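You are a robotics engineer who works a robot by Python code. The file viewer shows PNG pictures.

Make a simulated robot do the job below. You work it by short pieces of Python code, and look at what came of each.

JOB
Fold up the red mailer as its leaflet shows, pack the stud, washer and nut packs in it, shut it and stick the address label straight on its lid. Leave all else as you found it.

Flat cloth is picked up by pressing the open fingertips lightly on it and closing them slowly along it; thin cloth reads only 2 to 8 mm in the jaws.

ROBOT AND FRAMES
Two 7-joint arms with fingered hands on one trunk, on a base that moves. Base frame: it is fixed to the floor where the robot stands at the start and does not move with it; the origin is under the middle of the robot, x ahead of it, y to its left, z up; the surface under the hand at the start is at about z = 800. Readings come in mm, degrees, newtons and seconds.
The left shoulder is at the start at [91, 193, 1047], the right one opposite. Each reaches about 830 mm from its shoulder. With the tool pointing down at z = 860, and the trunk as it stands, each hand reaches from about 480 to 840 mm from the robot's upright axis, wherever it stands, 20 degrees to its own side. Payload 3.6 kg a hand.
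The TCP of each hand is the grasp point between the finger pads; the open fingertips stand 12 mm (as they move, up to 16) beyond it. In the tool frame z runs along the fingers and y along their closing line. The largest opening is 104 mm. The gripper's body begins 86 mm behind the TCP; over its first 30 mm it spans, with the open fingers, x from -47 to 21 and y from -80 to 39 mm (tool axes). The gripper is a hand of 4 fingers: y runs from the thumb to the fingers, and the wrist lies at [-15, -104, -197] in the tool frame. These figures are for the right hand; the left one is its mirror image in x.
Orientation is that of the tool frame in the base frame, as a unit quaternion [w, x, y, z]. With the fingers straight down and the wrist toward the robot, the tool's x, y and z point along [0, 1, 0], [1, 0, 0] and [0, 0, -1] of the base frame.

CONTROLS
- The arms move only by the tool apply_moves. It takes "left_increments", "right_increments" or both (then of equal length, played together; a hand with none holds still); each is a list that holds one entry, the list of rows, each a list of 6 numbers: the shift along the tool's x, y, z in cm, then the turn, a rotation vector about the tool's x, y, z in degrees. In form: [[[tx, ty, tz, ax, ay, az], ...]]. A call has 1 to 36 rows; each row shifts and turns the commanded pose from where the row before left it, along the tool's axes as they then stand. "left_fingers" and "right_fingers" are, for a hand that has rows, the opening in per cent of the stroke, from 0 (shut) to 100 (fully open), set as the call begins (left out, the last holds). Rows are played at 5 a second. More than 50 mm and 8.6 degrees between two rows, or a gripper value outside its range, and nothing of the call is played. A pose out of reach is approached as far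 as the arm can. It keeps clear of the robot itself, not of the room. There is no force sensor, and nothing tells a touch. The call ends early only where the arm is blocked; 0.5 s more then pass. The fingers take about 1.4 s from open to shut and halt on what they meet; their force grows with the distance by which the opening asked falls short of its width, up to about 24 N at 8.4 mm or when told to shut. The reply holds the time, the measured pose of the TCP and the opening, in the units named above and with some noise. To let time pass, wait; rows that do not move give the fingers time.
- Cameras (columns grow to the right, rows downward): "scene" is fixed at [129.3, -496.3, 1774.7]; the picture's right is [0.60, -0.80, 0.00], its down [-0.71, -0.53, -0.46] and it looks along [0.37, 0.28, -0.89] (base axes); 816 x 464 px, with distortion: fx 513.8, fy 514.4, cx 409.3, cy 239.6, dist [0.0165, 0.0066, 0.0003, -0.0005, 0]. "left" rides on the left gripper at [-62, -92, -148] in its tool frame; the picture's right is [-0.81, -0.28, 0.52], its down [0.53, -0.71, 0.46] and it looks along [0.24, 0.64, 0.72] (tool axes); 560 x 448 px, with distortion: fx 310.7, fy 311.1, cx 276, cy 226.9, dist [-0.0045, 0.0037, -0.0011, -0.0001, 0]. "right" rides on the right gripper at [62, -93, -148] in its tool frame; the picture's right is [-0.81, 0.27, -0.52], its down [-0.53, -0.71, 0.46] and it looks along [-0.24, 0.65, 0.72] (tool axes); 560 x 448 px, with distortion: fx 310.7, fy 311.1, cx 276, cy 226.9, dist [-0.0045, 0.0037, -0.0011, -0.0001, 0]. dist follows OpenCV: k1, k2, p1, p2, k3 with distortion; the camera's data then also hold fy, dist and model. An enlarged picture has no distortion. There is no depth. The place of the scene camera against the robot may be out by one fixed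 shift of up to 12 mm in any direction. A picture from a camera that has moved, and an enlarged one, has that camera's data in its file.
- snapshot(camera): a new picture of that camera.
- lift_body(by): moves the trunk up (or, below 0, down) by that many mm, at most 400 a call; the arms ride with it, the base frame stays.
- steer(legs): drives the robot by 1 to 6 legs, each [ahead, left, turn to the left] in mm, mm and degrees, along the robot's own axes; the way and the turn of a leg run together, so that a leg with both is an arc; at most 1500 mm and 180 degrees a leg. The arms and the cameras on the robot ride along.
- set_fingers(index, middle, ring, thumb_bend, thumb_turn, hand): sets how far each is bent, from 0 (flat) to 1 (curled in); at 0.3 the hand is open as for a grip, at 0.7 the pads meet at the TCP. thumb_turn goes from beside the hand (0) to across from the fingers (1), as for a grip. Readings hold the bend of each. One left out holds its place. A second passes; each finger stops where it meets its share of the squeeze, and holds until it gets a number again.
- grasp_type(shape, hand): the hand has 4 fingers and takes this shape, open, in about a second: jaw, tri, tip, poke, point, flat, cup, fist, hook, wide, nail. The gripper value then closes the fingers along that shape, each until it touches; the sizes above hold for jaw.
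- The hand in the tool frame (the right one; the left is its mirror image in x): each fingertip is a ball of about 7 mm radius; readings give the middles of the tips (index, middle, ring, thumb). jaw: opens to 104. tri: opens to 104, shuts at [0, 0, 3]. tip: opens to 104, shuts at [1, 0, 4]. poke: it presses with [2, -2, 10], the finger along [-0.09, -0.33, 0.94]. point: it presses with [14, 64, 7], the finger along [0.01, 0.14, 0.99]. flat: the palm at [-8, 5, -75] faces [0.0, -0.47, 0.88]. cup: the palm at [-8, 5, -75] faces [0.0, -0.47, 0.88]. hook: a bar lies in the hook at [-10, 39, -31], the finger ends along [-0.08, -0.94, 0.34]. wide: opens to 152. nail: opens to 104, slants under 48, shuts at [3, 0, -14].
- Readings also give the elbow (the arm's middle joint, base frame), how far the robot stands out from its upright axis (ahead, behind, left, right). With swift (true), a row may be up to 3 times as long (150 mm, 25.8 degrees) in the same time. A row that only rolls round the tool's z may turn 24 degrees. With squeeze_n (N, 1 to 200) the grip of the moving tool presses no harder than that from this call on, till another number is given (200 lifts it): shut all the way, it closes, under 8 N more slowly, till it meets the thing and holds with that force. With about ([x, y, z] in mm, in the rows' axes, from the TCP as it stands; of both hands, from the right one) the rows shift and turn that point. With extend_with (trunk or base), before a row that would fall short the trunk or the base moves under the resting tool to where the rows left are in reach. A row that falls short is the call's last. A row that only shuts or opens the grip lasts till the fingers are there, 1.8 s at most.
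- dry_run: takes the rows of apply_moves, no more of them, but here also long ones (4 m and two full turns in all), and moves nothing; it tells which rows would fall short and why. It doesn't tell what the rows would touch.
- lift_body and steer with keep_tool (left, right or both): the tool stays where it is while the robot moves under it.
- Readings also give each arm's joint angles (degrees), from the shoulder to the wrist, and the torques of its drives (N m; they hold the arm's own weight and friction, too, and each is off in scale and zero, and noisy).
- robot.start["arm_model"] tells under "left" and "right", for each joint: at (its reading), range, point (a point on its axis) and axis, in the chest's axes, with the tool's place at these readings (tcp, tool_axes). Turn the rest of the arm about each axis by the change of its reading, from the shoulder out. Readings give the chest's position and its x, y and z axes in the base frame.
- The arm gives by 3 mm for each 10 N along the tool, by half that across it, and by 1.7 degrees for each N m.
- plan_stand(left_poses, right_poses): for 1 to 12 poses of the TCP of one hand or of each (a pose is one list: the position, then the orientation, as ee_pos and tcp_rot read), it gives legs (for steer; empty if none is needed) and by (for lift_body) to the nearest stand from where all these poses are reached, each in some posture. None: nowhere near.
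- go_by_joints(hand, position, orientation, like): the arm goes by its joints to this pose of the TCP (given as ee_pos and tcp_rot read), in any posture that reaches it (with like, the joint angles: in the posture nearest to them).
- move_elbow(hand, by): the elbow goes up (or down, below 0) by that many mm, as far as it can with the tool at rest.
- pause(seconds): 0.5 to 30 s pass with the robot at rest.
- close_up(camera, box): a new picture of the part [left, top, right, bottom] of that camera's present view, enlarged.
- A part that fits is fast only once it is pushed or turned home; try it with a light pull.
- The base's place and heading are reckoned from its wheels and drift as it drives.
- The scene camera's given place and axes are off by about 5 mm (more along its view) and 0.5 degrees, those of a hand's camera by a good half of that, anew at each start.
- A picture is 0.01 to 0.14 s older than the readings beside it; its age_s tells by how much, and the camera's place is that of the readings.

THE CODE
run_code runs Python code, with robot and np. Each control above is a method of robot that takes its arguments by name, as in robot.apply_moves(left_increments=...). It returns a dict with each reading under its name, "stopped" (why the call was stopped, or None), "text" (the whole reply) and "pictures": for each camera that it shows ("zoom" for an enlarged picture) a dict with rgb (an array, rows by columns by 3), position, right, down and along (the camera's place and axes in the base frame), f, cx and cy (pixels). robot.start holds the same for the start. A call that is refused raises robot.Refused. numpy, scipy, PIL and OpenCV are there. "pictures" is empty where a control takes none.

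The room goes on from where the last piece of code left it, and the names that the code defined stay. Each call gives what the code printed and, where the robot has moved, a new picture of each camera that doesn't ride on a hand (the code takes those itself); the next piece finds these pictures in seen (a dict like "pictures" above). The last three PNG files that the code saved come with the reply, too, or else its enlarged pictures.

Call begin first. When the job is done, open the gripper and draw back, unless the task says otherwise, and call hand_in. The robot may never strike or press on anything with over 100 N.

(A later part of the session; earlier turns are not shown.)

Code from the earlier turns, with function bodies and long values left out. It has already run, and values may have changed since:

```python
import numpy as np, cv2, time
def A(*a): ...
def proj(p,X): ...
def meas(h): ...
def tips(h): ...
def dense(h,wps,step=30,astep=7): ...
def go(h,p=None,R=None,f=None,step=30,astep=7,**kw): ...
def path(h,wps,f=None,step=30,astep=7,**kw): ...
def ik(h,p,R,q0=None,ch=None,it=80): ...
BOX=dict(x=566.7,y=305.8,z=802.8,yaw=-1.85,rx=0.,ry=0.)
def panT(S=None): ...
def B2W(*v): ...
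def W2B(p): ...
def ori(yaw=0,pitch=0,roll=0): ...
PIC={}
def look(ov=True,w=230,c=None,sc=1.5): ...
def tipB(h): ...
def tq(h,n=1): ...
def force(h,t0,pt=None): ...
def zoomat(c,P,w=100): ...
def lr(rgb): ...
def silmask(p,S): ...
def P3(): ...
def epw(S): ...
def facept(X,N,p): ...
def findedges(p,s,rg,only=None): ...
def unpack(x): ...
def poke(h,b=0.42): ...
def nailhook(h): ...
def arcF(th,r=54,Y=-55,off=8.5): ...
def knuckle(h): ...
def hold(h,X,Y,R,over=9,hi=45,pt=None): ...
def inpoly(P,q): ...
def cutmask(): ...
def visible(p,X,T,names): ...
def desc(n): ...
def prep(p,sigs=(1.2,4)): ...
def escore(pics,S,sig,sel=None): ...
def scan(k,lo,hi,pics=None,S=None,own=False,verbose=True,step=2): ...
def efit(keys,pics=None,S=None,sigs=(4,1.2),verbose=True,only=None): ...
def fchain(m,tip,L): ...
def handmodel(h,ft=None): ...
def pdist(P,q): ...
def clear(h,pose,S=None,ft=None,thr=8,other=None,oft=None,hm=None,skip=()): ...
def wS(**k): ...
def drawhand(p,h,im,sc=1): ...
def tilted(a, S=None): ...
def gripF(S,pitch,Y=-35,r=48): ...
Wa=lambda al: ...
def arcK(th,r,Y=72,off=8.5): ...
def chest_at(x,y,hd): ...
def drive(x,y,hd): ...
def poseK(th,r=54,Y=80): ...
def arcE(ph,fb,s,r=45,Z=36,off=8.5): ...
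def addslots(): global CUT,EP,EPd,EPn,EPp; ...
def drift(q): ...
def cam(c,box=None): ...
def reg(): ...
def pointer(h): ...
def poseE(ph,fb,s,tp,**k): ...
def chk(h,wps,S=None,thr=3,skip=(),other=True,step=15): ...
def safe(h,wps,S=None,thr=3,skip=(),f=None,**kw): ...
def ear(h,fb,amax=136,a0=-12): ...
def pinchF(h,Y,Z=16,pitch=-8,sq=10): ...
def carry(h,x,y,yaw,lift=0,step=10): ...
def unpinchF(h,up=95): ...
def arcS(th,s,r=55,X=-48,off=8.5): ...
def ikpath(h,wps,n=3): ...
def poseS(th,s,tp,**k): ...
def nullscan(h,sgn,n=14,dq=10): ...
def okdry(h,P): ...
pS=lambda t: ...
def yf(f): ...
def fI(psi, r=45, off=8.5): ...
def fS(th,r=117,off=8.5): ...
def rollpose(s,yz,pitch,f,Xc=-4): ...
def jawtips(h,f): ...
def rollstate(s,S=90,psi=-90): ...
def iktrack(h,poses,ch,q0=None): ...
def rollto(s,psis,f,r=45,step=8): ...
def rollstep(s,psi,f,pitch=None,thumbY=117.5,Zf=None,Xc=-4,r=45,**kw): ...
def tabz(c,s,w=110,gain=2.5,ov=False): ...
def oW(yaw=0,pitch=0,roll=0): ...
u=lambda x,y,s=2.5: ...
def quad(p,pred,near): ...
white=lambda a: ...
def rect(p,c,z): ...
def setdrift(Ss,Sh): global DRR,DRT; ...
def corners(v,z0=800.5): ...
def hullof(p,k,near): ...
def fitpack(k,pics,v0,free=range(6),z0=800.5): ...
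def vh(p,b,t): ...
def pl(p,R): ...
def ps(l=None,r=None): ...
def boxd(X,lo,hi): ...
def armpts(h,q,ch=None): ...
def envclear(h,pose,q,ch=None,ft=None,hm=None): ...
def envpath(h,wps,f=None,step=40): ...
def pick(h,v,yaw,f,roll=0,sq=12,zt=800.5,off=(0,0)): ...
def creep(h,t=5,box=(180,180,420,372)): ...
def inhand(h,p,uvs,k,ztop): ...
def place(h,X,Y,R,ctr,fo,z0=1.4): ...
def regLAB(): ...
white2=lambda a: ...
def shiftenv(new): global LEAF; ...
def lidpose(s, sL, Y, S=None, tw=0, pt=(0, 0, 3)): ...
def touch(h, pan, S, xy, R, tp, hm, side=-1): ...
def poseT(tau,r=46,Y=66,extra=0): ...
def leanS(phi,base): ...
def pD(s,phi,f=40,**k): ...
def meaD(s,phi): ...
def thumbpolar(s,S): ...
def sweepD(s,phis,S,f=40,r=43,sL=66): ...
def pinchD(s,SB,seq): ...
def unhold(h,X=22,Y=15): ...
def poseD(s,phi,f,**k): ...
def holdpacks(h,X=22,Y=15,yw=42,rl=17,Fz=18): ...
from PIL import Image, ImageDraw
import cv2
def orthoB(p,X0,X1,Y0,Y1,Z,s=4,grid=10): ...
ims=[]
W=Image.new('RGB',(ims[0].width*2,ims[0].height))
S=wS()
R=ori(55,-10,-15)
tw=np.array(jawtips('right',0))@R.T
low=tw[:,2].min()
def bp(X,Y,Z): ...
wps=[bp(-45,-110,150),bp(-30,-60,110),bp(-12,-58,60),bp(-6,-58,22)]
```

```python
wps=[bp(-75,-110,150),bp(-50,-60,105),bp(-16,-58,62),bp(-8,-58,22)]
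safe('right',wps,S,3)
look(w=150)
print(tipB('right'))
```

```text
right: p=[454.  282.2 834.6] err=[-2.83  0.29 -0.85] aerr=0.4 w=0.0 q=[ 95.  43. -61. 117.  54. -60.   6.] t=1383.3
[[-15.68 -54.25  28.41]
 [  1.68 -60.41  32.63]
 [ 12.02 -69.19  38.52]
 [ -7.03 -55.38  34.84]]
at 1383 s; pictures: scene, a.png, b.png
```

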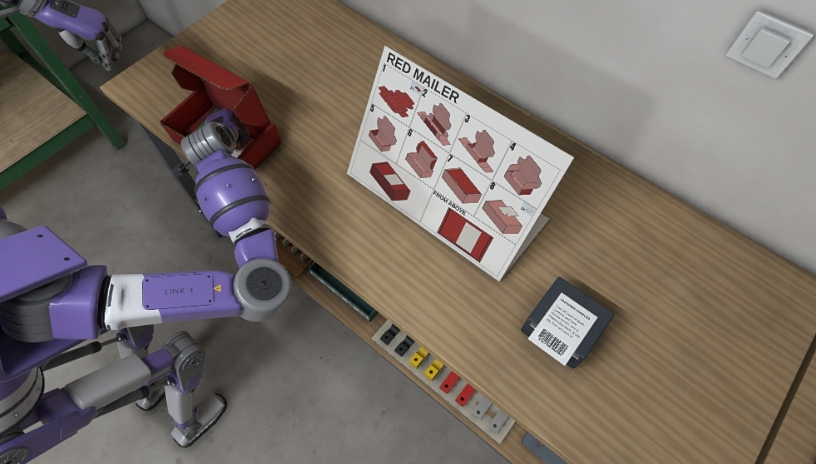

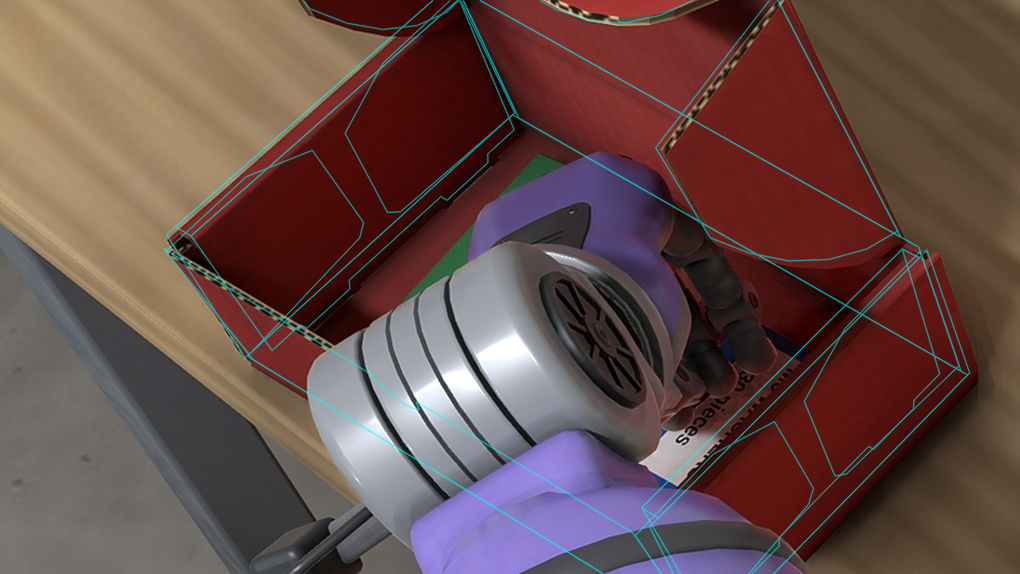

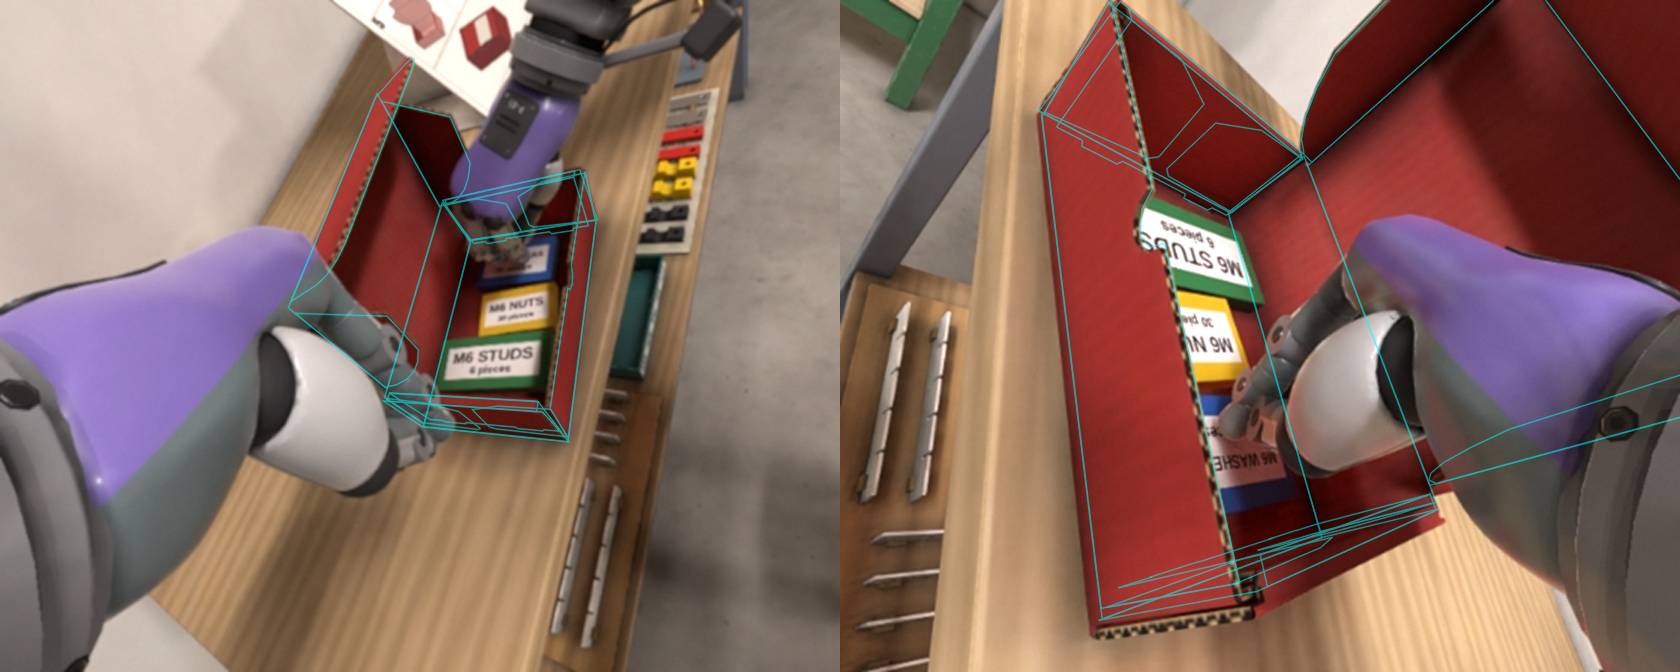

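```python
path('right',[bp(-1,-58,20)])
print(tipB('right')[0])
z=20-(tipB('right')[0][2]-7-12)-2.0
path('right',[bp(-1,-58,z+3),bp(-1,-58,z)],step=4)
print(tipB('right')[0])
path('right',[bp(-1,-51,z)],step=2.5)
print(tipB('right')[0])
path('right',[bp(-1,-51,z+8),bp(-10,-56,30)],step=8)
safe('right',[bp(-16,-58,62),bp(-50,-60,105),bp(-75,-110,150)],S,1)
p=zoomat('left',B2W(A(0,-20,20)),130)
im,seg=orthoB(p,-80,80,-115,115,12,s=3.5)
seg((8,84.6),(-38,84.6),(0,255,0)); seg((8,-84.6),(-38,-84.6),(0,255,0)); seg((-62,-90),(-62,90),(0,255,0)); im.save('o.png')
```

```text
right: p=[459.2 283.5 832.1] err=[-4.57  0.71 -1.35] aerr=0.4 w=0.0 q=[ 96.  42. -62. 116.  54. -60.   5.] t=1383.9
[-10.37 -53.63  25.91]
right: p=[460.4 283.9 827.3] err=[-3.37  1.11  2.76] aerr=0.2 w=0.0 q=[ 95.  43. -62. 115.  54. -59.   5.] t=1384.8
[ -8.96 -53.79  20.84]
right: p=[459.5 290.  827.4] err=[-3.39  0.27  2.86] aerr=0.2 w=0.0 q=[ 95.  42. -62. 115.  53. -60.   5.] t=1385.7
[ -9.44 -48.28  21.66]
right: p=[453.  283.3 842.6] err=[-1.59 -0.34 -0.85] aerr=0.5 w=0.0 q=[ 96.  43. -61. 118.  54. -62.   6.] t=1386.9
right: p=[393.4 221.2 963.6] err=[-3.47 -0.72  0.15] aerr=0.3 w=0.0 q=[107.  55. -49. 130.  76. -73.   8.] t=1388.8
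at 1389 s; pictures: scene, o.png
```

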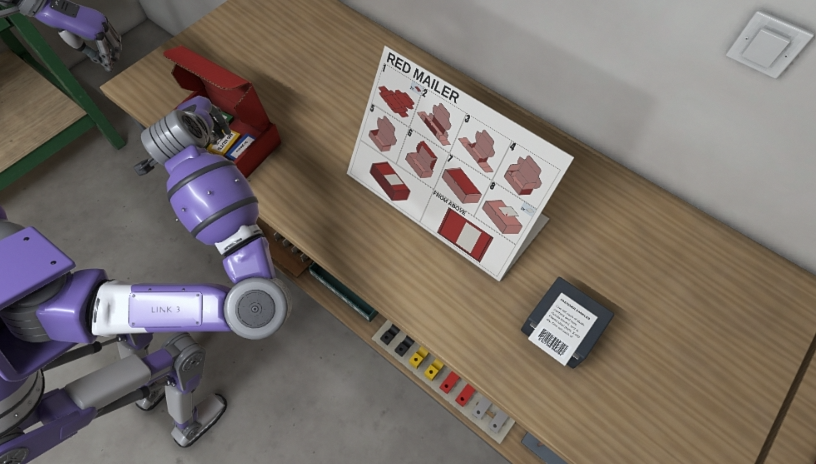

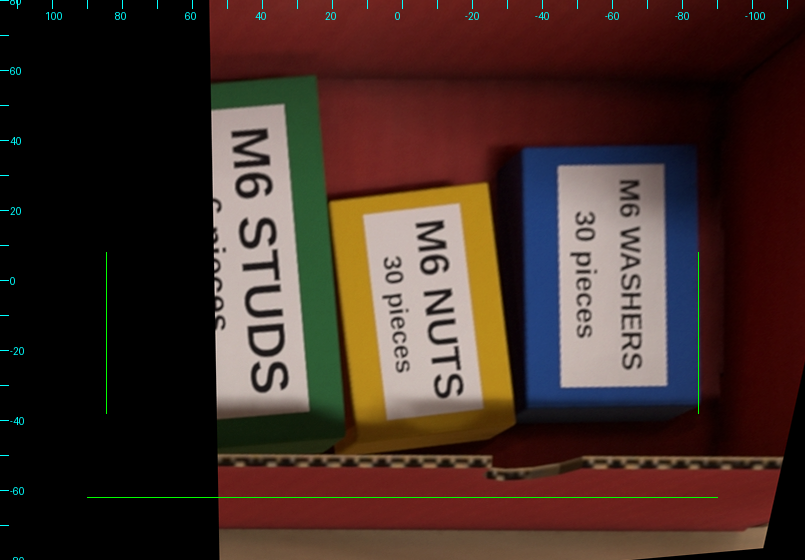

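```python
safe('right',[bp(-50,-60,105),bp(-16,-60,62),bp(-3,-61,24)],S,1)
print(tipB('right')[0]); 
path('right',[bp(-1,-61,17)],step=4)
t0=tq('right',3)
for zz in (13,11,9,7):
    path('right',[bp(-1,-61,zz)],step=4)
    print(zz,tipB('right')[0],force('right',t0))
```

```text
right: p=[459.1 279.1 836.8] err=[-3.06 -0.46 -0.65] aerr=0.5 w=0.0 q=[ 96.  43. -61. 116.  55. -60.   5.] t=1390.5
[-11.22 -59.07  31.09]
right: p=[460.9 279.3 829. ] err=[-3.25 -0.51 -1.45] aerr=0.5 w=0.0 q=[ 95.  43. -62. 116.  54. -59.   4.] t=1391.2
right: p=[461.5 280.2 826.2] err=[-2.65  0.39 -0.25] aerr=0.2 w=0.0 q=[ 94.  43. -62. 115.  54. -59.   4.] t=1392.6
13 [ -8.69 -58.25  20.47] [-0.69 -0.12  3.99]
right: p=[461.5 280.4 826.1] err=[-2.65  0.59  1.65] aerr=0.1 w=0.0 q=[ 94.  43. -62. 115.  54. -59.   4.] t=1393.0
11 [ -8.66 -58.06  20.36] [-1.56 -1.45  7.56]
right: p=[460.3 280.  827.9] err=[-3.85  0.19  5.45] aerr=0.3 w=0.0 q=[ 94.  43. -62. 115.  54. -59.   4.] t=1393.5
9 [ -9.89 -58.3   22.15] [-2.25 -1.9  11.26]
right: p=[460.4 280.2 827.9] err=[-3.75  0.39  7.45] aerr=0.3 w=0.0 q=[ 94.  43. -62. 115.  54. -59.   4.] t=1393.9
7 [ -9.77 -58.12  22.15] [-2.37 -2.28 12.85]
at 1394 s; pictures: scene
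```

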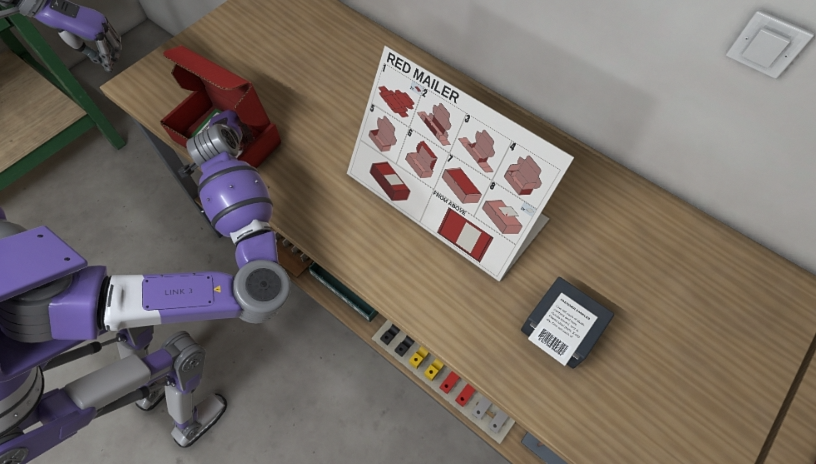

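```python
for Y in (-58,-55,-52):
    path('right',[bp(-1,Y,9)],step=3)
    print(Y,tipB('right')[0],force('right',t0))
path('right',[bp(-1,-53,20),bp(-10,-56,32)],step=8)
safe('right',[bp(-16,-58,62),bp(-50,-60,105),bp(-75,-110,150)],S,1)
def packview(c='left'):
    p=zoomat(c,B2W(A(0,0,20)),160)
    im,seg=orthoB(p,-80,80,-115,115,12,s=3.5)
    seg((8,85.3),(-38,85.3),(0,255,0)); seg((8,-85.3),(-38,-85.3),(0,255,0)); seg((-62,-90),(-62,90),(0,255,0)); im.save('o.png')
packview()
```

```text
right: p=[460.9 283.3 826.6] err=[-2.87  0.51  4.15] aerr=0.1 w=0.0 q=[ 94.  42. -62. 115.  54. -59.   4.] t=1394.8
-58 [ -9.77 -56.02  19.84] [-1.1  -2.82  8.65]
right: p=[460.2 285.2 826.7] err=[-3.2  -0.56  4.25] aerr=0.1 w=0.0 q=[ 94.  42. -62. 115.  53. -59.   5.] t=1395.4
-55 [-10.22 -54.04  19.94] [-1.07 -3.31 10.83]
right: p=[460.8 288.2 827.2] err=[-2.22 -0.54  4.75] aerr=0.2 w=0.0 q=[ 94.  42. -62. 115.  53. -60.   5.] t=1396.0
-52 [ -9.26 -51.12  20.46] [-0.4  -3.5   9.34]
right: p=[452.9 283.4 844.5] err=[-1.69 -0.24 -0.95] aerr=0.3 w=0.0 q=[ 97.  43. -62. 118.  55. -61.   7.] t=1397.2
right: p=[393.5 222.6 964.3] err=[-3.37  0.68  0.85] aerr=0.3 w=0.0 q=[107.  55. -49. 130.  76. -73.   8.] t=1399.1
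at 1399 s; pictures: scene, o.png
```

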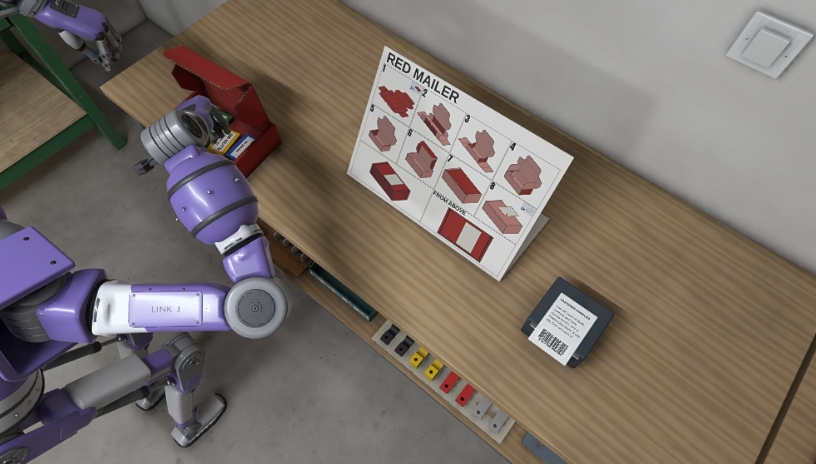

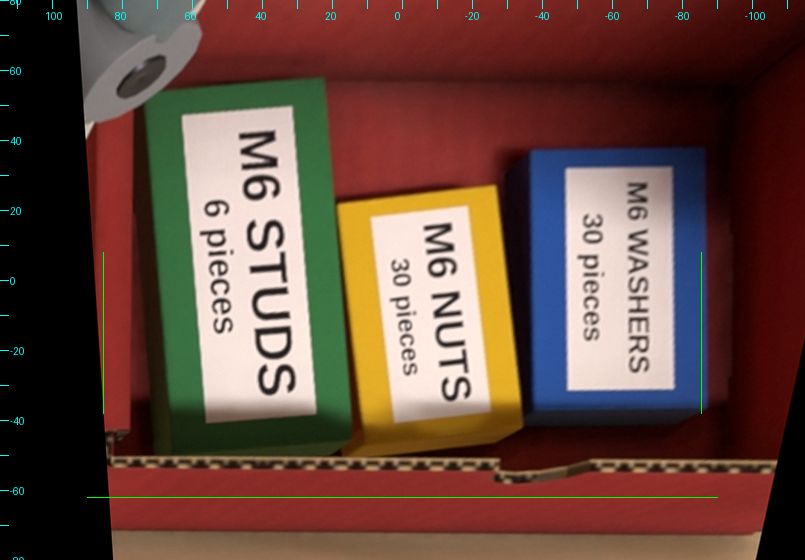

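```python
go('right',A(412,150,1003),ori(55,0))
look(w=150)
for k in ['l','r']:
    S1=dict(BOX)
    r=efit(['x','y','yaw','F','L','Dr','Dl','T'],pics=[PIC[k]],S=S1)
    print(k,{a:round(S1[a],1) for a in ['x','y','yaw','F','L','Dr','Dl','T']}, type(r))
print({a:round(BOX[a],1) for a in ['x','y','yaw','F','L','Dr','Dl','T']})
```

```text
right: p=[ 408.3  151.3 1002.3] err=[-3.7  1.3 -0.7] aerr=0.5 w=0.0 q=[114.  55. -47. 107. 100. -88.  -7.] t=1400.1
efit {'x': 454.6, 'y': 339.5, 'yaw': 7.6, 'F': 88.4, 'L': 5.3, 'Dr': 99.4, 'Dl': 104.0, 'T': 63.0} score 68
l {'x': 457.5, 'y': 340.5, 'yaw': 7.2, 'F': 85.0, 'L': 6.6, 'Dr': 100.7, 'Dl': 100.1, 'T': 63.3} <class 'dict'>
efit {'x': 459.0, 'y': 342.1, 'yaw': 7.0, 'F': 83.3, 'L': 7.6, 'Dr': 101.3, 'Dl': 101.7, 'T': 61.9} score 64
r {'x': 457.5, 'y': 340.5, 'yaw': 7.2, 'F': 85.0, 'L': 6.6, 'Dr': 100.7, 'Dl': 100.1, 'T': 63.3} <class 'dict'>
{'x': 457.5, 'y': 340.5, 'yaw': 7.2, 'F': 85.0, 'L': 6.6, 'Dr': 100.7, 'Dl': 100.1, 'T': 63.3}
at 1400 s; pictures: scene, a.png, b.png
```

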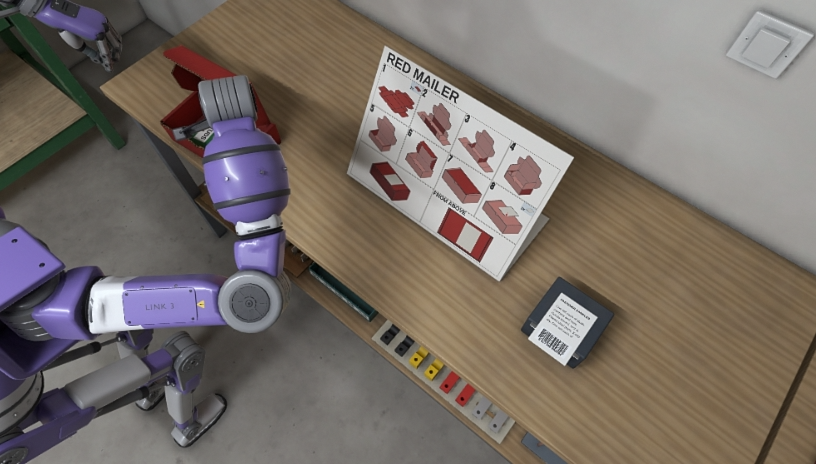

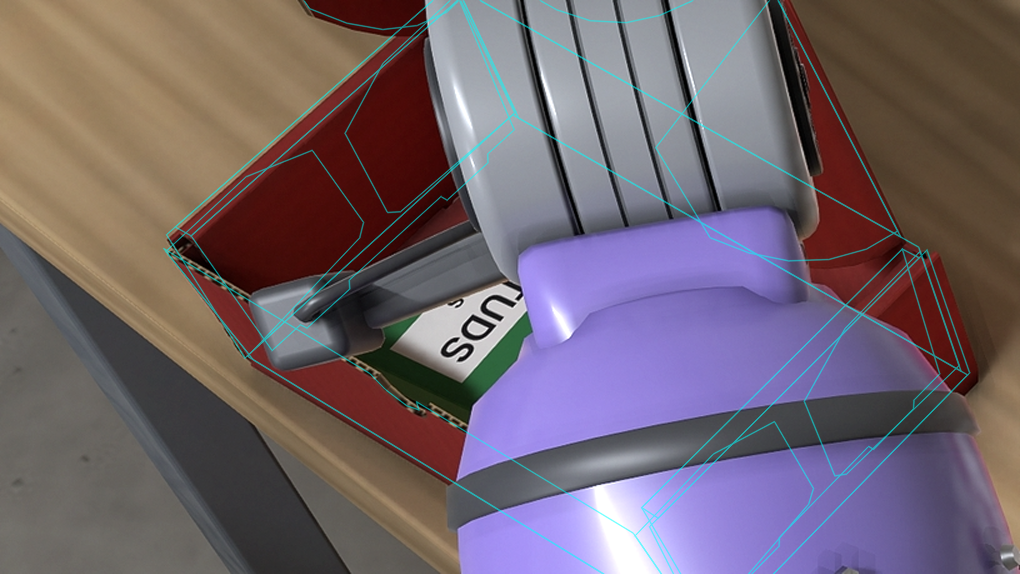

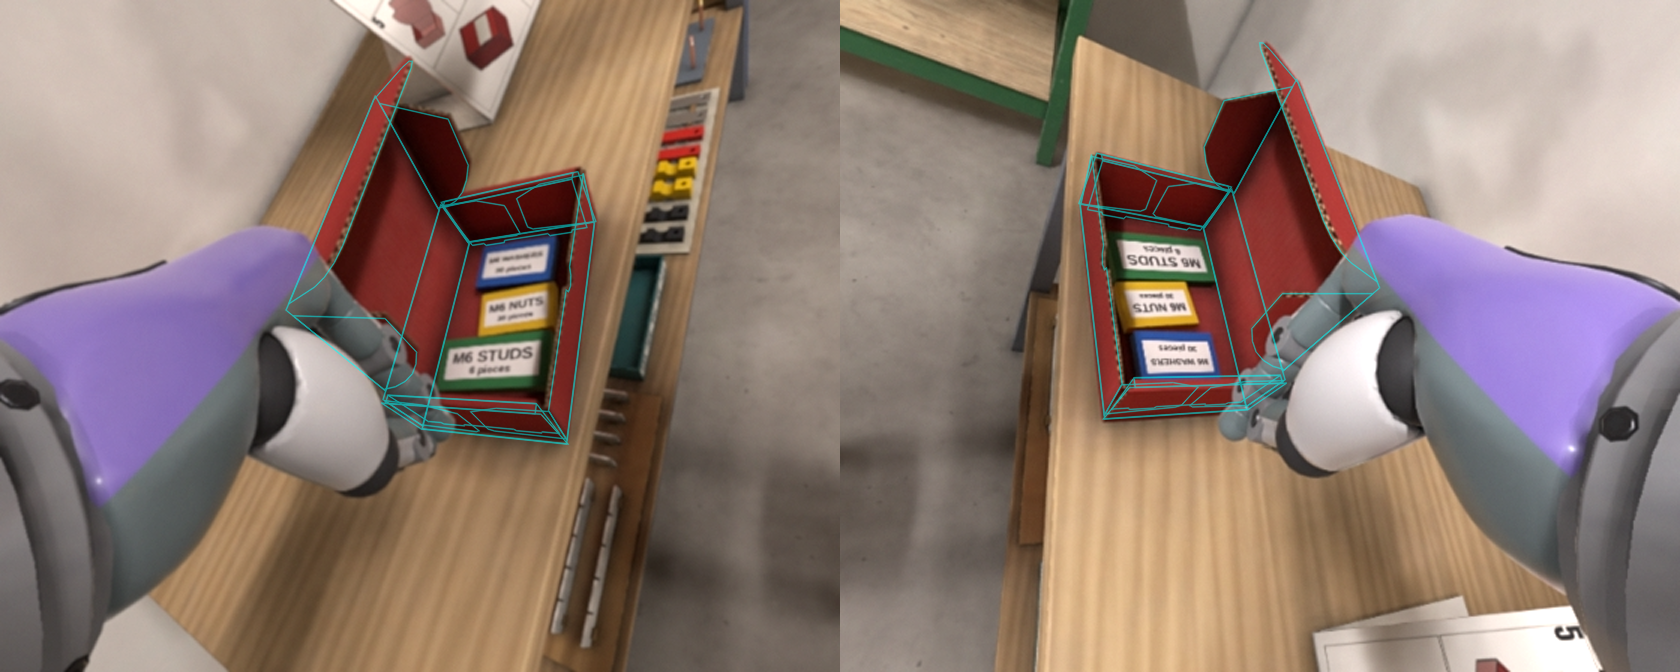

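```python
p=zoomat('left',B2W(A(0,-65,10)),70)
ims=[]
for Z in (1.4,12):
    im,seg=orthoB(p,-55,60,-115,-15,Z,s=7,grid=5)
    a=np.asarray(im).astype(float); a=255*(a/255)**0.6
    ims.append(Image.fromarray(a.astype(np.uint8)))
W=Image.new('RGB',(ims[0].width*2,ims[0].height)); W.paste(ims[0],(0,0)); W.paste(ims[1],(ims[0].width,0)); W.save('o.png')
```

```text
at 1400 s; pictures: o.png
```

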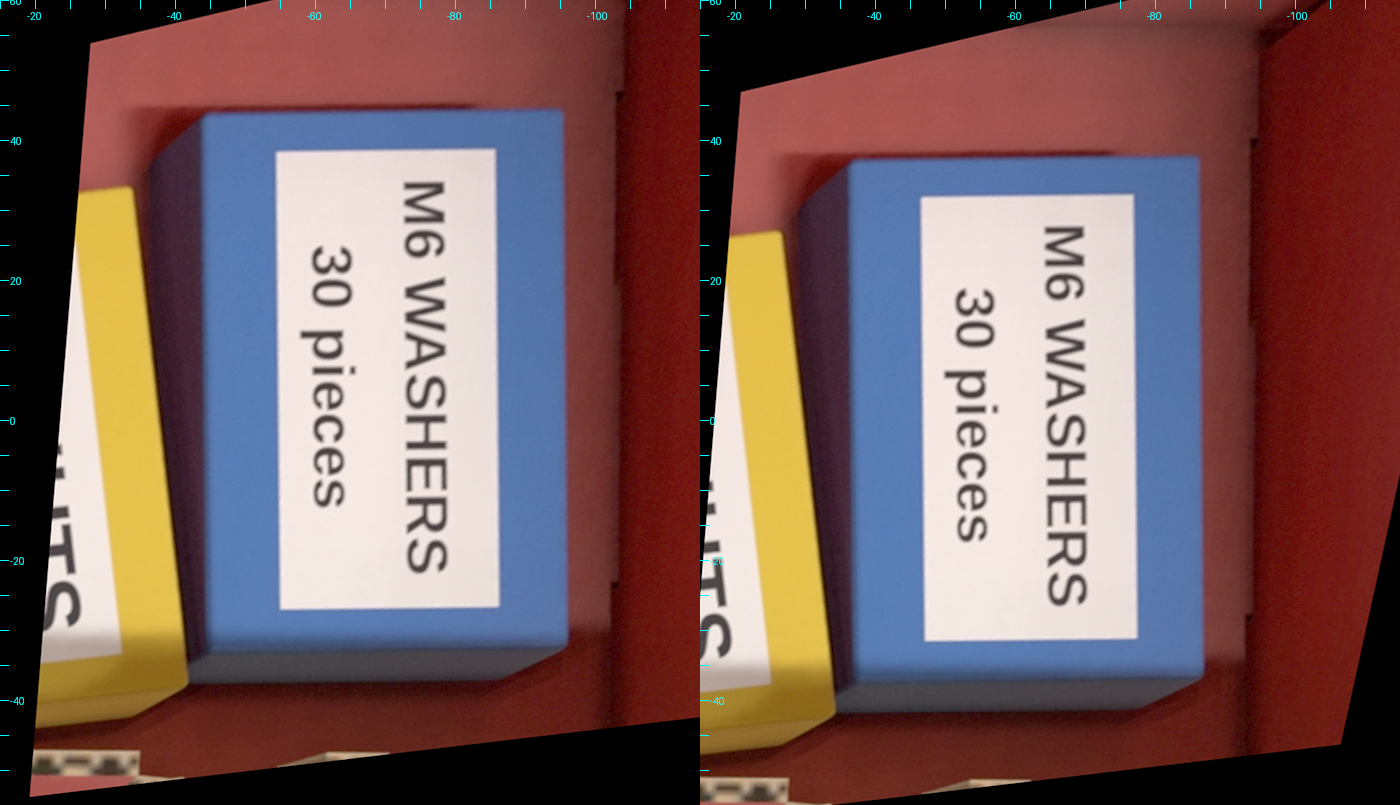

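```python
L0=131.28; T0=261.67
print(tips('left'), tips('right'))
hmL=handmodel('left'); hmR=handmodel('right')
def Lof(al): return 180-BOX['K']-al
def poseB(al,s,Y=15,R=None,tau=None,extra=0):
    if R is None: R=ori(-70,0,0)
    S=wS(L=Lof(al)) if tau is None else wS(L=Lof(al),T=tau)
    tp=np.array(tips('left'))[0]
    P,d,n=touch('left','L',S,(L0+s,Y),R,tp,hmL)
    nrm=-panT(S)['L'][1][:,2]
    return (P[0]-nrm*extra,P[1]),d,n,S
for R,name in [(ori(-70,0,0),'-70'),(ori(-70,0,10),'-70 r10'),(ori(-70,0,-10),'-70 r-10'),(ori(-50,0,0),'-50')]:
    print(name)
    for al,s in [(84,120),(70,118),(55,110),(45,95),(35,70),(33,55),(20,55),(0,55)]:
        P,d,n,S=poseB(al,s,R=R)
        r=ik('left',P[0],P[1])
        print('  ',al,s,np.round(W2B(P[0])),d,n,np.round(r[0]) if isinstance(r,tuple) else r, r[1:] if isinstance(r,tuple) else '')
```

```text
[[ 362.15  489.88 1000.41]
 [ 375.32  504.98 1001.09]
 [ 387.29  512.77 1004.09]
 [ 366.67  498.88 1003.6 ]] [[ 402.17  151.67 1000.85]
 [ 420.64  150.15  999.  ]
 [ 433.52  143.22 1001.29]
 [ 412.38  153.91 1003.87]]
-70
   84 120 [-463.  351. 1184.] -9.5 ring3 [170.  20.   5.  37. 108. -75.  78.] (np.float64(381.3961733098995), np.float64(111.6923364391429))
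   70 118 [-490.  351. 1173.] -9.5 ring3 [ 170.   13.   44.   56.   94. -115.   83.] (np.float64(470.1737647421644), np.float64(78.88304085133919))
   55 110 [-512.  351. 1150.] -9.5 ring3 [ 170.   12.   46.   59.   95. -115.   86.] (np.float64(453.8182686858076), np.float64(80.0627885764557))
   45 95 [-515.  351. 1126.] -9.5 ring3 [ 170.   15.   38.   54.  103. -115.   83.] (np.float64(438.1216408844656), np.float64(74.04577374896766))
   35 70 [-504.  351. 1098.] -9.5 ring3 [ 170.   16.   36.   54.  106. -115.   80.] (np.float64(412.69607968964704), np.float64(71.30567881483066))
   33 55 [-492.  351. 1087.] -9.5 ring3 [ 170.   16.   35.   54.  105. -115.   77.] (np.float64(401.41117662254146), np.float64(70.40101773640909))
   20 55 [-496.  351. 1075.] -9.5 ring3 [ 170.   15.   39.   56.  102. -115.   79.] (np.float64(387.55993743838985), np.float64(73.01420472777231))
   0 55 [-496.  351. 1056.] -9.5 ring3 [ 170.   26.   14.   45.  123. -115.   68.] (np.float64(359.8172024165697), np.float64(75.1126753965222))
-70 r10
   84 120 [-621.  294. 1106.] -9.5 ring3 [ 170.   21.   14.   52.  125. -115.   74.] (np.float64(449.3746604112687), np.float64(80.25612448908088))
   70 118 [-648.  294. 1095.] -9.5 ring3 [ 170.   21.   18.   52.  123. -115.   78.] (np.float64(451.44689799072415), np.float64(82.54740376328483))
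   55 110 [-670.  294. 1072.] -9.5 ring3 [ 170.   21.   10.   54.  134. -115.   79.] (np.float64(446.89467391489046), np.float64(77.34699510204999))
   45 95 [-673.  294. 1048.] -9.5 ring3 [ 170.   22.   11.   54.  135. -115.   79.] (np.float64(428.8470396440454), np.float64(77.03936373392375))
   35 70 [-662.  294. 1020.] -9.5 ring3 [ 170.   23.   11.   54.  134. -115.   77.] (np.float64(400.990257293652), np.float64(76.07616336673495))
   33 55 [-650.  294. 1009.] -9.5 ring3 [ 170.   23.   11.   54.  134. -115.   76.] (np.float64(386.9806772426374), np.float64(75.49818511773714))
   20 55 [-654.  294.  997.] -9.5 ring3 [ 170.   24.   11.   55.  134. -115.   76.] (np.float64(379.531758734552), np.float64(75.15620305560883))
   0 55 [-654.  294.  978.] -9.5 ring3 [ 170.   24.   12.   56.  134. -115.   76.] (np.float64(365.00593228521063), np.float64(74.327394313381))
-70 r-10
   84 120 [-295.  413. 1231.] -9.5 ring3 [170.  34.  -4.  34.  98. -59.  52.] (np.float64(371.2801953222051), np.float64(115.61553271462031))
   70 118 [-322.  413. 1221.] -9.5 ring3 [170.  34.  -5.  33. 103. -61.  57.] (np.float64(365.920696050384), np.float64(115.3458306227438))
   55 110 [-343.  413. 1198.] -9.5 ring3 [170.  29.  15.  37.  88. -67.  60.] (np.float64(346.1754572560757), np.float64(115.48369671550468))
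   45 95 [-346.  413. 1173.] -9.5 ring3 [170.  29.  14.  35.  93. -71.  63.] (np.float64(331.62157487295144), np.float64(112.73214309821236))
   35 70 [-335.  413. 1145.] -9.5 ring3 [170.  30.  16.  38.  91. -72.  57.] (np.float64(300.8313751963875), np.float64(110.25809383190695))
   33 55 [-324.  413. 1135.] -9.5 ring3 [170.  32. -12.  32. 123. -73.  62.] (np.float64(315.976741744456), np.float64(103.57582053651254))
   20 55 [-328.  413. 1123.] -9.5 ring3 [170.  30.  16.  38.  91. -75.  55.] (np.float64(284.4048769456612), np.float64(107.56353226411588))
   0 55 [-328.  413. 1103.] -9.5 ring3 [170.  30.  13.  34.  97. -78.  59.] (np.float64(279.142315084273), np.float64(105.18066756279505))
-50
   84 120 [-547.  157. 1184.] -9.5 ring3 [170.  23.  -6.  41. 102. -72.  92.] (np.float64(443.358283377726), np.float64(117.45199162678806))
   70 118 [-575.  157. 1173.] -9.5 ring3 [170.  21.  -7.  41. 107. -73.  97.] (np.float64(446.81984130805876), np.float64(118.75631401085462))
   55 110 [-596.  157. 1150.] -9.5 ring3 [ 170.   -7.   41.   78.   84. -115.  101.] (np.float64(474.2072398330922), np.float64(75.30913842928118))
   45 95 [-599.  157. 1126.] -9.5 ring3 [ 170.   10.   12.   62.  108. -115.   87.] (np.float64(442.4431536279005), np.float64(76.6681653616542))
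   35 70 [-588.  157. 1098.] -9.5 ring3 [ 170.   10.   19.   60.  103. -115.   89.] (np.float64(406.13151784530066), np.float64(82.65006486723057))
   33 55 [-577.  157. 1087.] -9.5 ring3 [ 170.   10.   19.   60.  102. -115.   88.] (np.float64(392.6785964828251), np.float64(82.58982307773769))
   20 55 [-580.  157. 1075.] -9.5 ring3 [ 170.   11.   17.   60.  105. -115.   87.] (np.float64(384.79948792986994), np.float64(80.46177938247413))
   0 55 [-580.  157. 1056.] -9.5 ring3 [ 170.   11.   13.   60.  109. -115.   85.] (np.float64(371.4777630093866), np.float64(76.9382296426142))
at 1400 s; pictures: none, as the robot has not moved
```

```python
def tipT(h):
    p,R=meas(h); return (np.array(tips(h))-p)@R
print(tipT('left'),tipT('right'))
tpL=tipT('left')[0]
def poseB(al,s,Y=15,R=None,tau=None,extra=0):
    if R is None: R=ori(-70,0,0)
    S=wS(L=Lof(al)) if tau is None else wS(L=Lof(al),T=tau)
    P,d,n=touch('left','L',S,(L0+s,Y),R,tpL,hmL)
    nrm=-panT(S)['L'][1][:,2]
    return (P[0]-nrm*extra,P[1]),d,n,S
for R,name in [(ori(-70,0,0),'-70'),(ori(-70,0,10),'-70 r10'),(ori(-70,0,-10),'-70 r-10'),(ori(-50,0,0),'-50'),(ori(-70,-10,0),'-70 p-10')]:
    print(name)
    for al,s in [(84,120),(70,118),(55,110),(45,95),(35,70),(33,55),(20,55),(0,55)]:
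        P,d,n,S=poseB(al,s,R=R)
        r=ik('left',P[0],P[1])
        print('  ',al,s,np.round(W2B(P[0])),d,n,np.round(r[0]), np.round(r[1:],1))
```

```text
[[-7.9  3.1  3.9]
 [12.   0.8  3.2]
 [26.1  3.1  0.2]
 [ 1.5 -0.5  0.7]] [[  5.6  -2.5   1.5]
 [-11.5   4.7   3.2]
 [-26.1   4.5   0.8]
 [ -2.4   4.2  -1.6]]
-70
   84 120 [ 69.  21. 189.] 8.0 index3 [124.  24. -59.  71.  91. -83. -20.] [0. 0.]
   70 118 [ 40.  21. 182.] 8.0 index3 [122.  28. -59.  81.  91. -82. -14.] [0. 0.]
   55 110 [ 17.  21. 163.] 8.0 index3 [119.  31. -60.  90.  90. -80.  -9.] [0.1 0. ]
   45 95 [ 12.  21. 142.] 8.0 index3 [116.  33. -60.  93.  89. -78.  -9.] [0.1 0. ]
   35 70 [ 20.  21. 115.] 8.0 index3 [114.  33. -62.  91.  87. -76. -11.] [0.1 0. ]
   33 55 [ 31.  21. 105.] 8.0 index3 [113.  32. -62.  89.  87. -75. -13.] [0.2 0. ]
   20 55 [24. 21. 95.] 8.0 index3 [112.  33. -62.  91.  86. -74. -12.] [0.1 0. ]
   0 55 [18. 21. 77.] 8.0 index3 [110.  34. -63.  93.  85. -72. -11.] [0.1 0. ]
-70 r10
   84 120 [ 68.  20. 190.] 8.0 index3 [123.  27. -60.  81.  83. -80. -17.] [0. 0.]
   70 118 [ 40.  20. 184.] 8.0 index3 [122.  30. -60.  90.  83. -80. -11.] [0.1 0. ]
   55 110 [ 16.  20. 165.] 8.0 index3 [119.  33. -61.  98.  82. -79.  -6.] [0. 0.]
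   45 95 [ 11.  20. 143.] 8.0 index3 [117.  34. -62. 101.  80. -77.  -6.] [0. 0.]
   35 70 [ 20.  20. 117.] 8.0 index3 [114.  34. -63. 100.  78. -74.  -7.] [0. 0.]
   33 55 [ 31.  20. 107.] 8.0 index3 [113.  34. -64.  97.  77. -73.  -9.] [0.1 0. ]
   20 55 [24. 20. 96.] 8.0 index3 [112.  35. -64.  99.  76. -72.  -8.] [0.1 0. ]
   0 55 [17. 20. 78.] 8.0 index3 [110.  35. -65. 101.  75. -70.  -7.] [0.1 0. ]
-70 r-10
   84 120 [ 69.  21. 187.] 8.0 index3 [124.  21. -58.  60.  98. -87. -23.] [0. 0.]
   70 118 [ 41.  21. 181.] 8.0 index3 [122.  26. -58.  72.  98. -85. -16.] [0. 0.]
   55 110 [ 17.  21. 162.] 8.0 index3 [118.  29. -59.  81.  97. -83. -12.] [0. 0.]
   45 95 [ 12.  21. 140.] 8.0 index3 [116.  31. -59.  84.  97. -81. -11.] [0. 0.]
   35 70 [ 21.  21. 114.] 8.0 index3 [113.  30. -60.  83.  95. -79. -14.] [0. 0.]
   33 55 [ 32.  21. 104.] 8.0 index3 [113.  29. -61.  79.  95. -78. -16.] [0. 0.]
   20 55 [25. 21. 94.] 8.0 index3 [112.  30. -61.  82.  95. -77. -15.] [0. 0.]
   0 55 [19. 21. 78.] 11.0 middle3 [110.  32. -62.  84.  94. -75. -15.] [0. 0.]
-50
   84 120 [ 66.  22. 189.] 8.0 index3 [124.  28. -62.  82.  80. -81.   7.] [0. 0.]
   70 118 [ 38.  22. 182.] 8.0 index3 [122.  31. -62.  91.  80. -81.  12.] [0.1 0. ]
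   55 110 [ 14.  22. 163.] 8.0 index3 [120.  34. -62.  99.  78. -80.  17.] [0. 0.]
   45 95 [  9.  22. 142.] 8.0 index3 [118.  35. -63. 102.  76. -78.  18.] [0. 0.]
   35 70 [ 18.  22. 115.] 8.0 index3 [115.  35. -65. 101.  74. -75.  17.] [0.1 0. ]
   33 55 [ 29.  22. 105.] 8.0 index3 [114.  34. -65.  98.  74. -74.  15.] [0.1 0. ]
   20 55 [22. 22. 95.] 8.0 index3 [113.  35. -65. 100.  73. -73.  16.] [0.1 0. ]
   0 55 [16. 22. 77.] 8.0 index3 [111.  36. -66. 102.  71. -71.  17.] [0. 0.]
-70 p-10
   84 120 [ 68.  21. 188.] 8.0 index3 [118.  30. -56.  79.  93. -75. -20.] [0. 0.]
   70 118 [ 40.  21. 182.] 8.0 index3 [116.  34. -56.  88.  92. -73. -15.] [0.1 0. ]
   55 110 [ 16.  21. 163.] 8.0 index3 [113.  37. -56.  96.  91. -71. -11.] [0. 0.]
   45 95 [ 11.  21. 141.] 8.0 index3 [111.  38. -57.  98.  90. -68. -10.] [0. 0.]
   35 70 [ 20.  21. 115.] 8.0 index3 [108.  38. -59.  97.  89. -66. -13.] [0. 0.]
   33 55 [ 31.  21. 105.] 8.0 index3 [108.  37. -59.  94.  89. -65. -15.] [0. 0.]
   20 55 [24. 21. 94.] 8.0 index3 [106.  38. -60.  96.  88. -64. -15.] [0.1 0. ]
   0 55 [18. 21. 76.] 8.0 index3 [104.  39. -60.  98.  87. -62. -14.] [0.1 0. ]
at 1400 s; pictures: none, as the robot has not moved
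```

```python
RB=ori(-70,0,0)
P,d,n,S=poseB(84,114,extra=-10)
wps=[(B2W(A(-20,175,215)),ori(-65,0,0)),(B2W(A(95,160,215)),RB),(B2W(A(95,21,200)),RB),P]
print(envpath('left',wps,0))
safe('left',wps,wS(),3)
look(w=200,c=B2W(A(20,0,100)))
print(tipB('left'))
```

```text
left 10 {'leaf': (302, 'middle1', 9), 'disp': (826, 'middle1', 9), 'wall': (378, 'palm', 8), 'other': (173, '', 9)}
173
left: p=[532.3 373.5 986.1] err=[-1.21  2.67 -0.5 ] aerr=0.4 w=0.0 q=[125.  23. -60.  68.  91. -83. -21.] t=1403.6
[[ 72.04  17.76 179.57]
 [ 89.89  26.84 180.35]
 [103.9   29.58 183.4 ]
 [ 79.59  24.41 182.81]]
at 1404 s; pictures: scene, a.png, b.png
```

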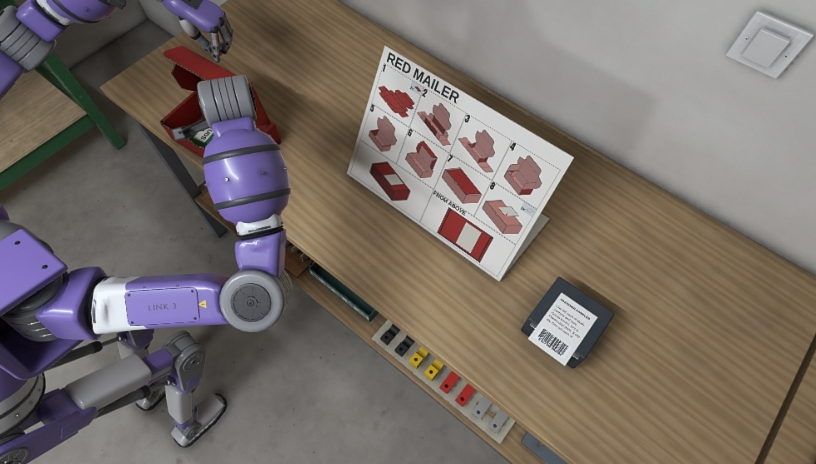

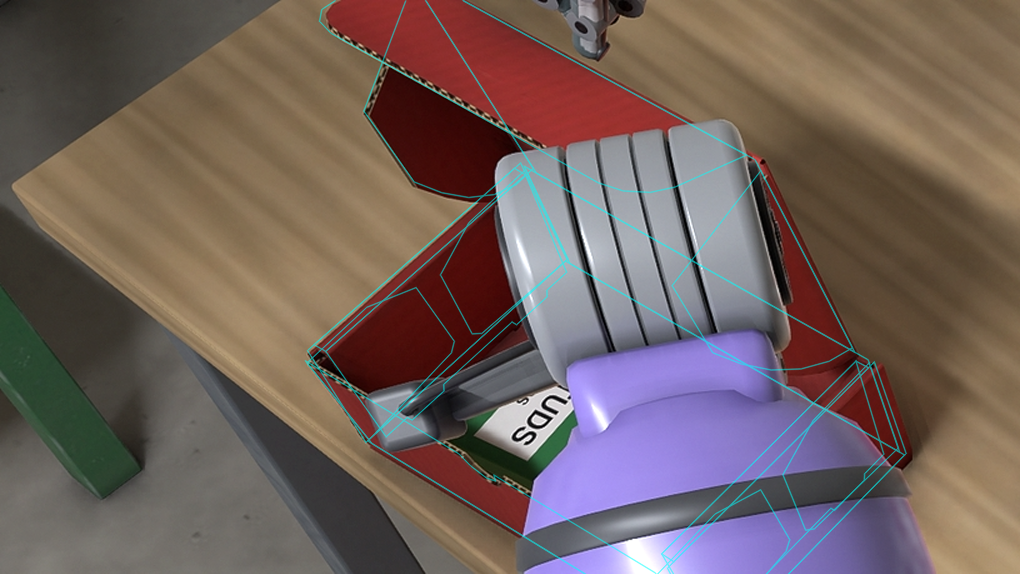

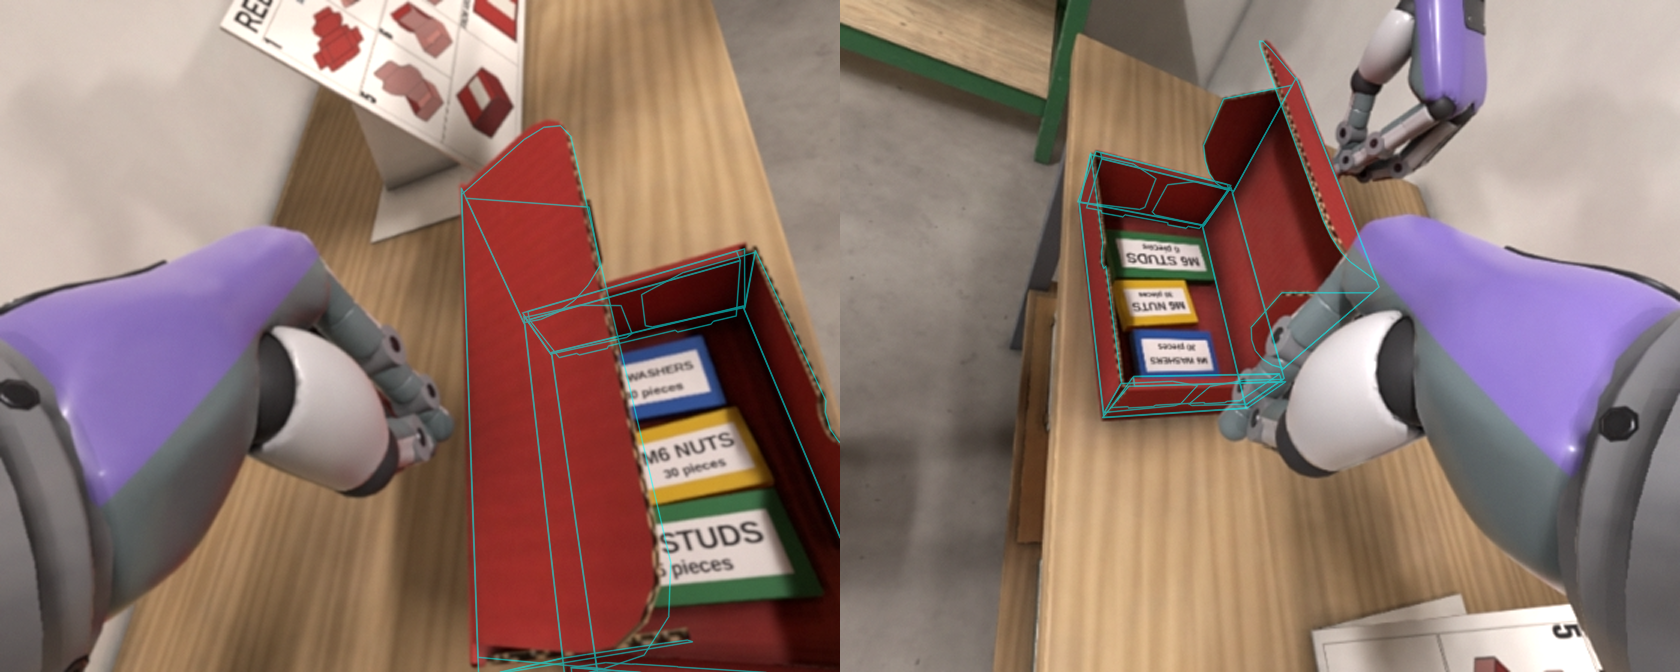

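```python
path('left',[poseB(a,s)[0] for a,s in [(84,116),(78,116),(73,114),(68,111)]],step=7)
BOX['L']=Lof(68)
look(w=200,c=B2W(A(20,0,100)))
r=efit(['x','y','yaw','ry','L','K'],pics=[PIC['s'],PIC['r']],S=dict(BOX))
```

```text
left: p=[492.6 366.3 979.4] err=[-1.07  0.5   2.15] aerr=0.4 w=0.0 q=[122.  28. -59.  82.  90. -82. -13.] t=1405.6
efit {'x': 457.5, 'y': 337.4, 'yaw': 7.1, 'ry': 0.0, 'L': 17.8, 'K': 91.8} score 105
at 1406 s; pictures: scene, a.png, b.png
```

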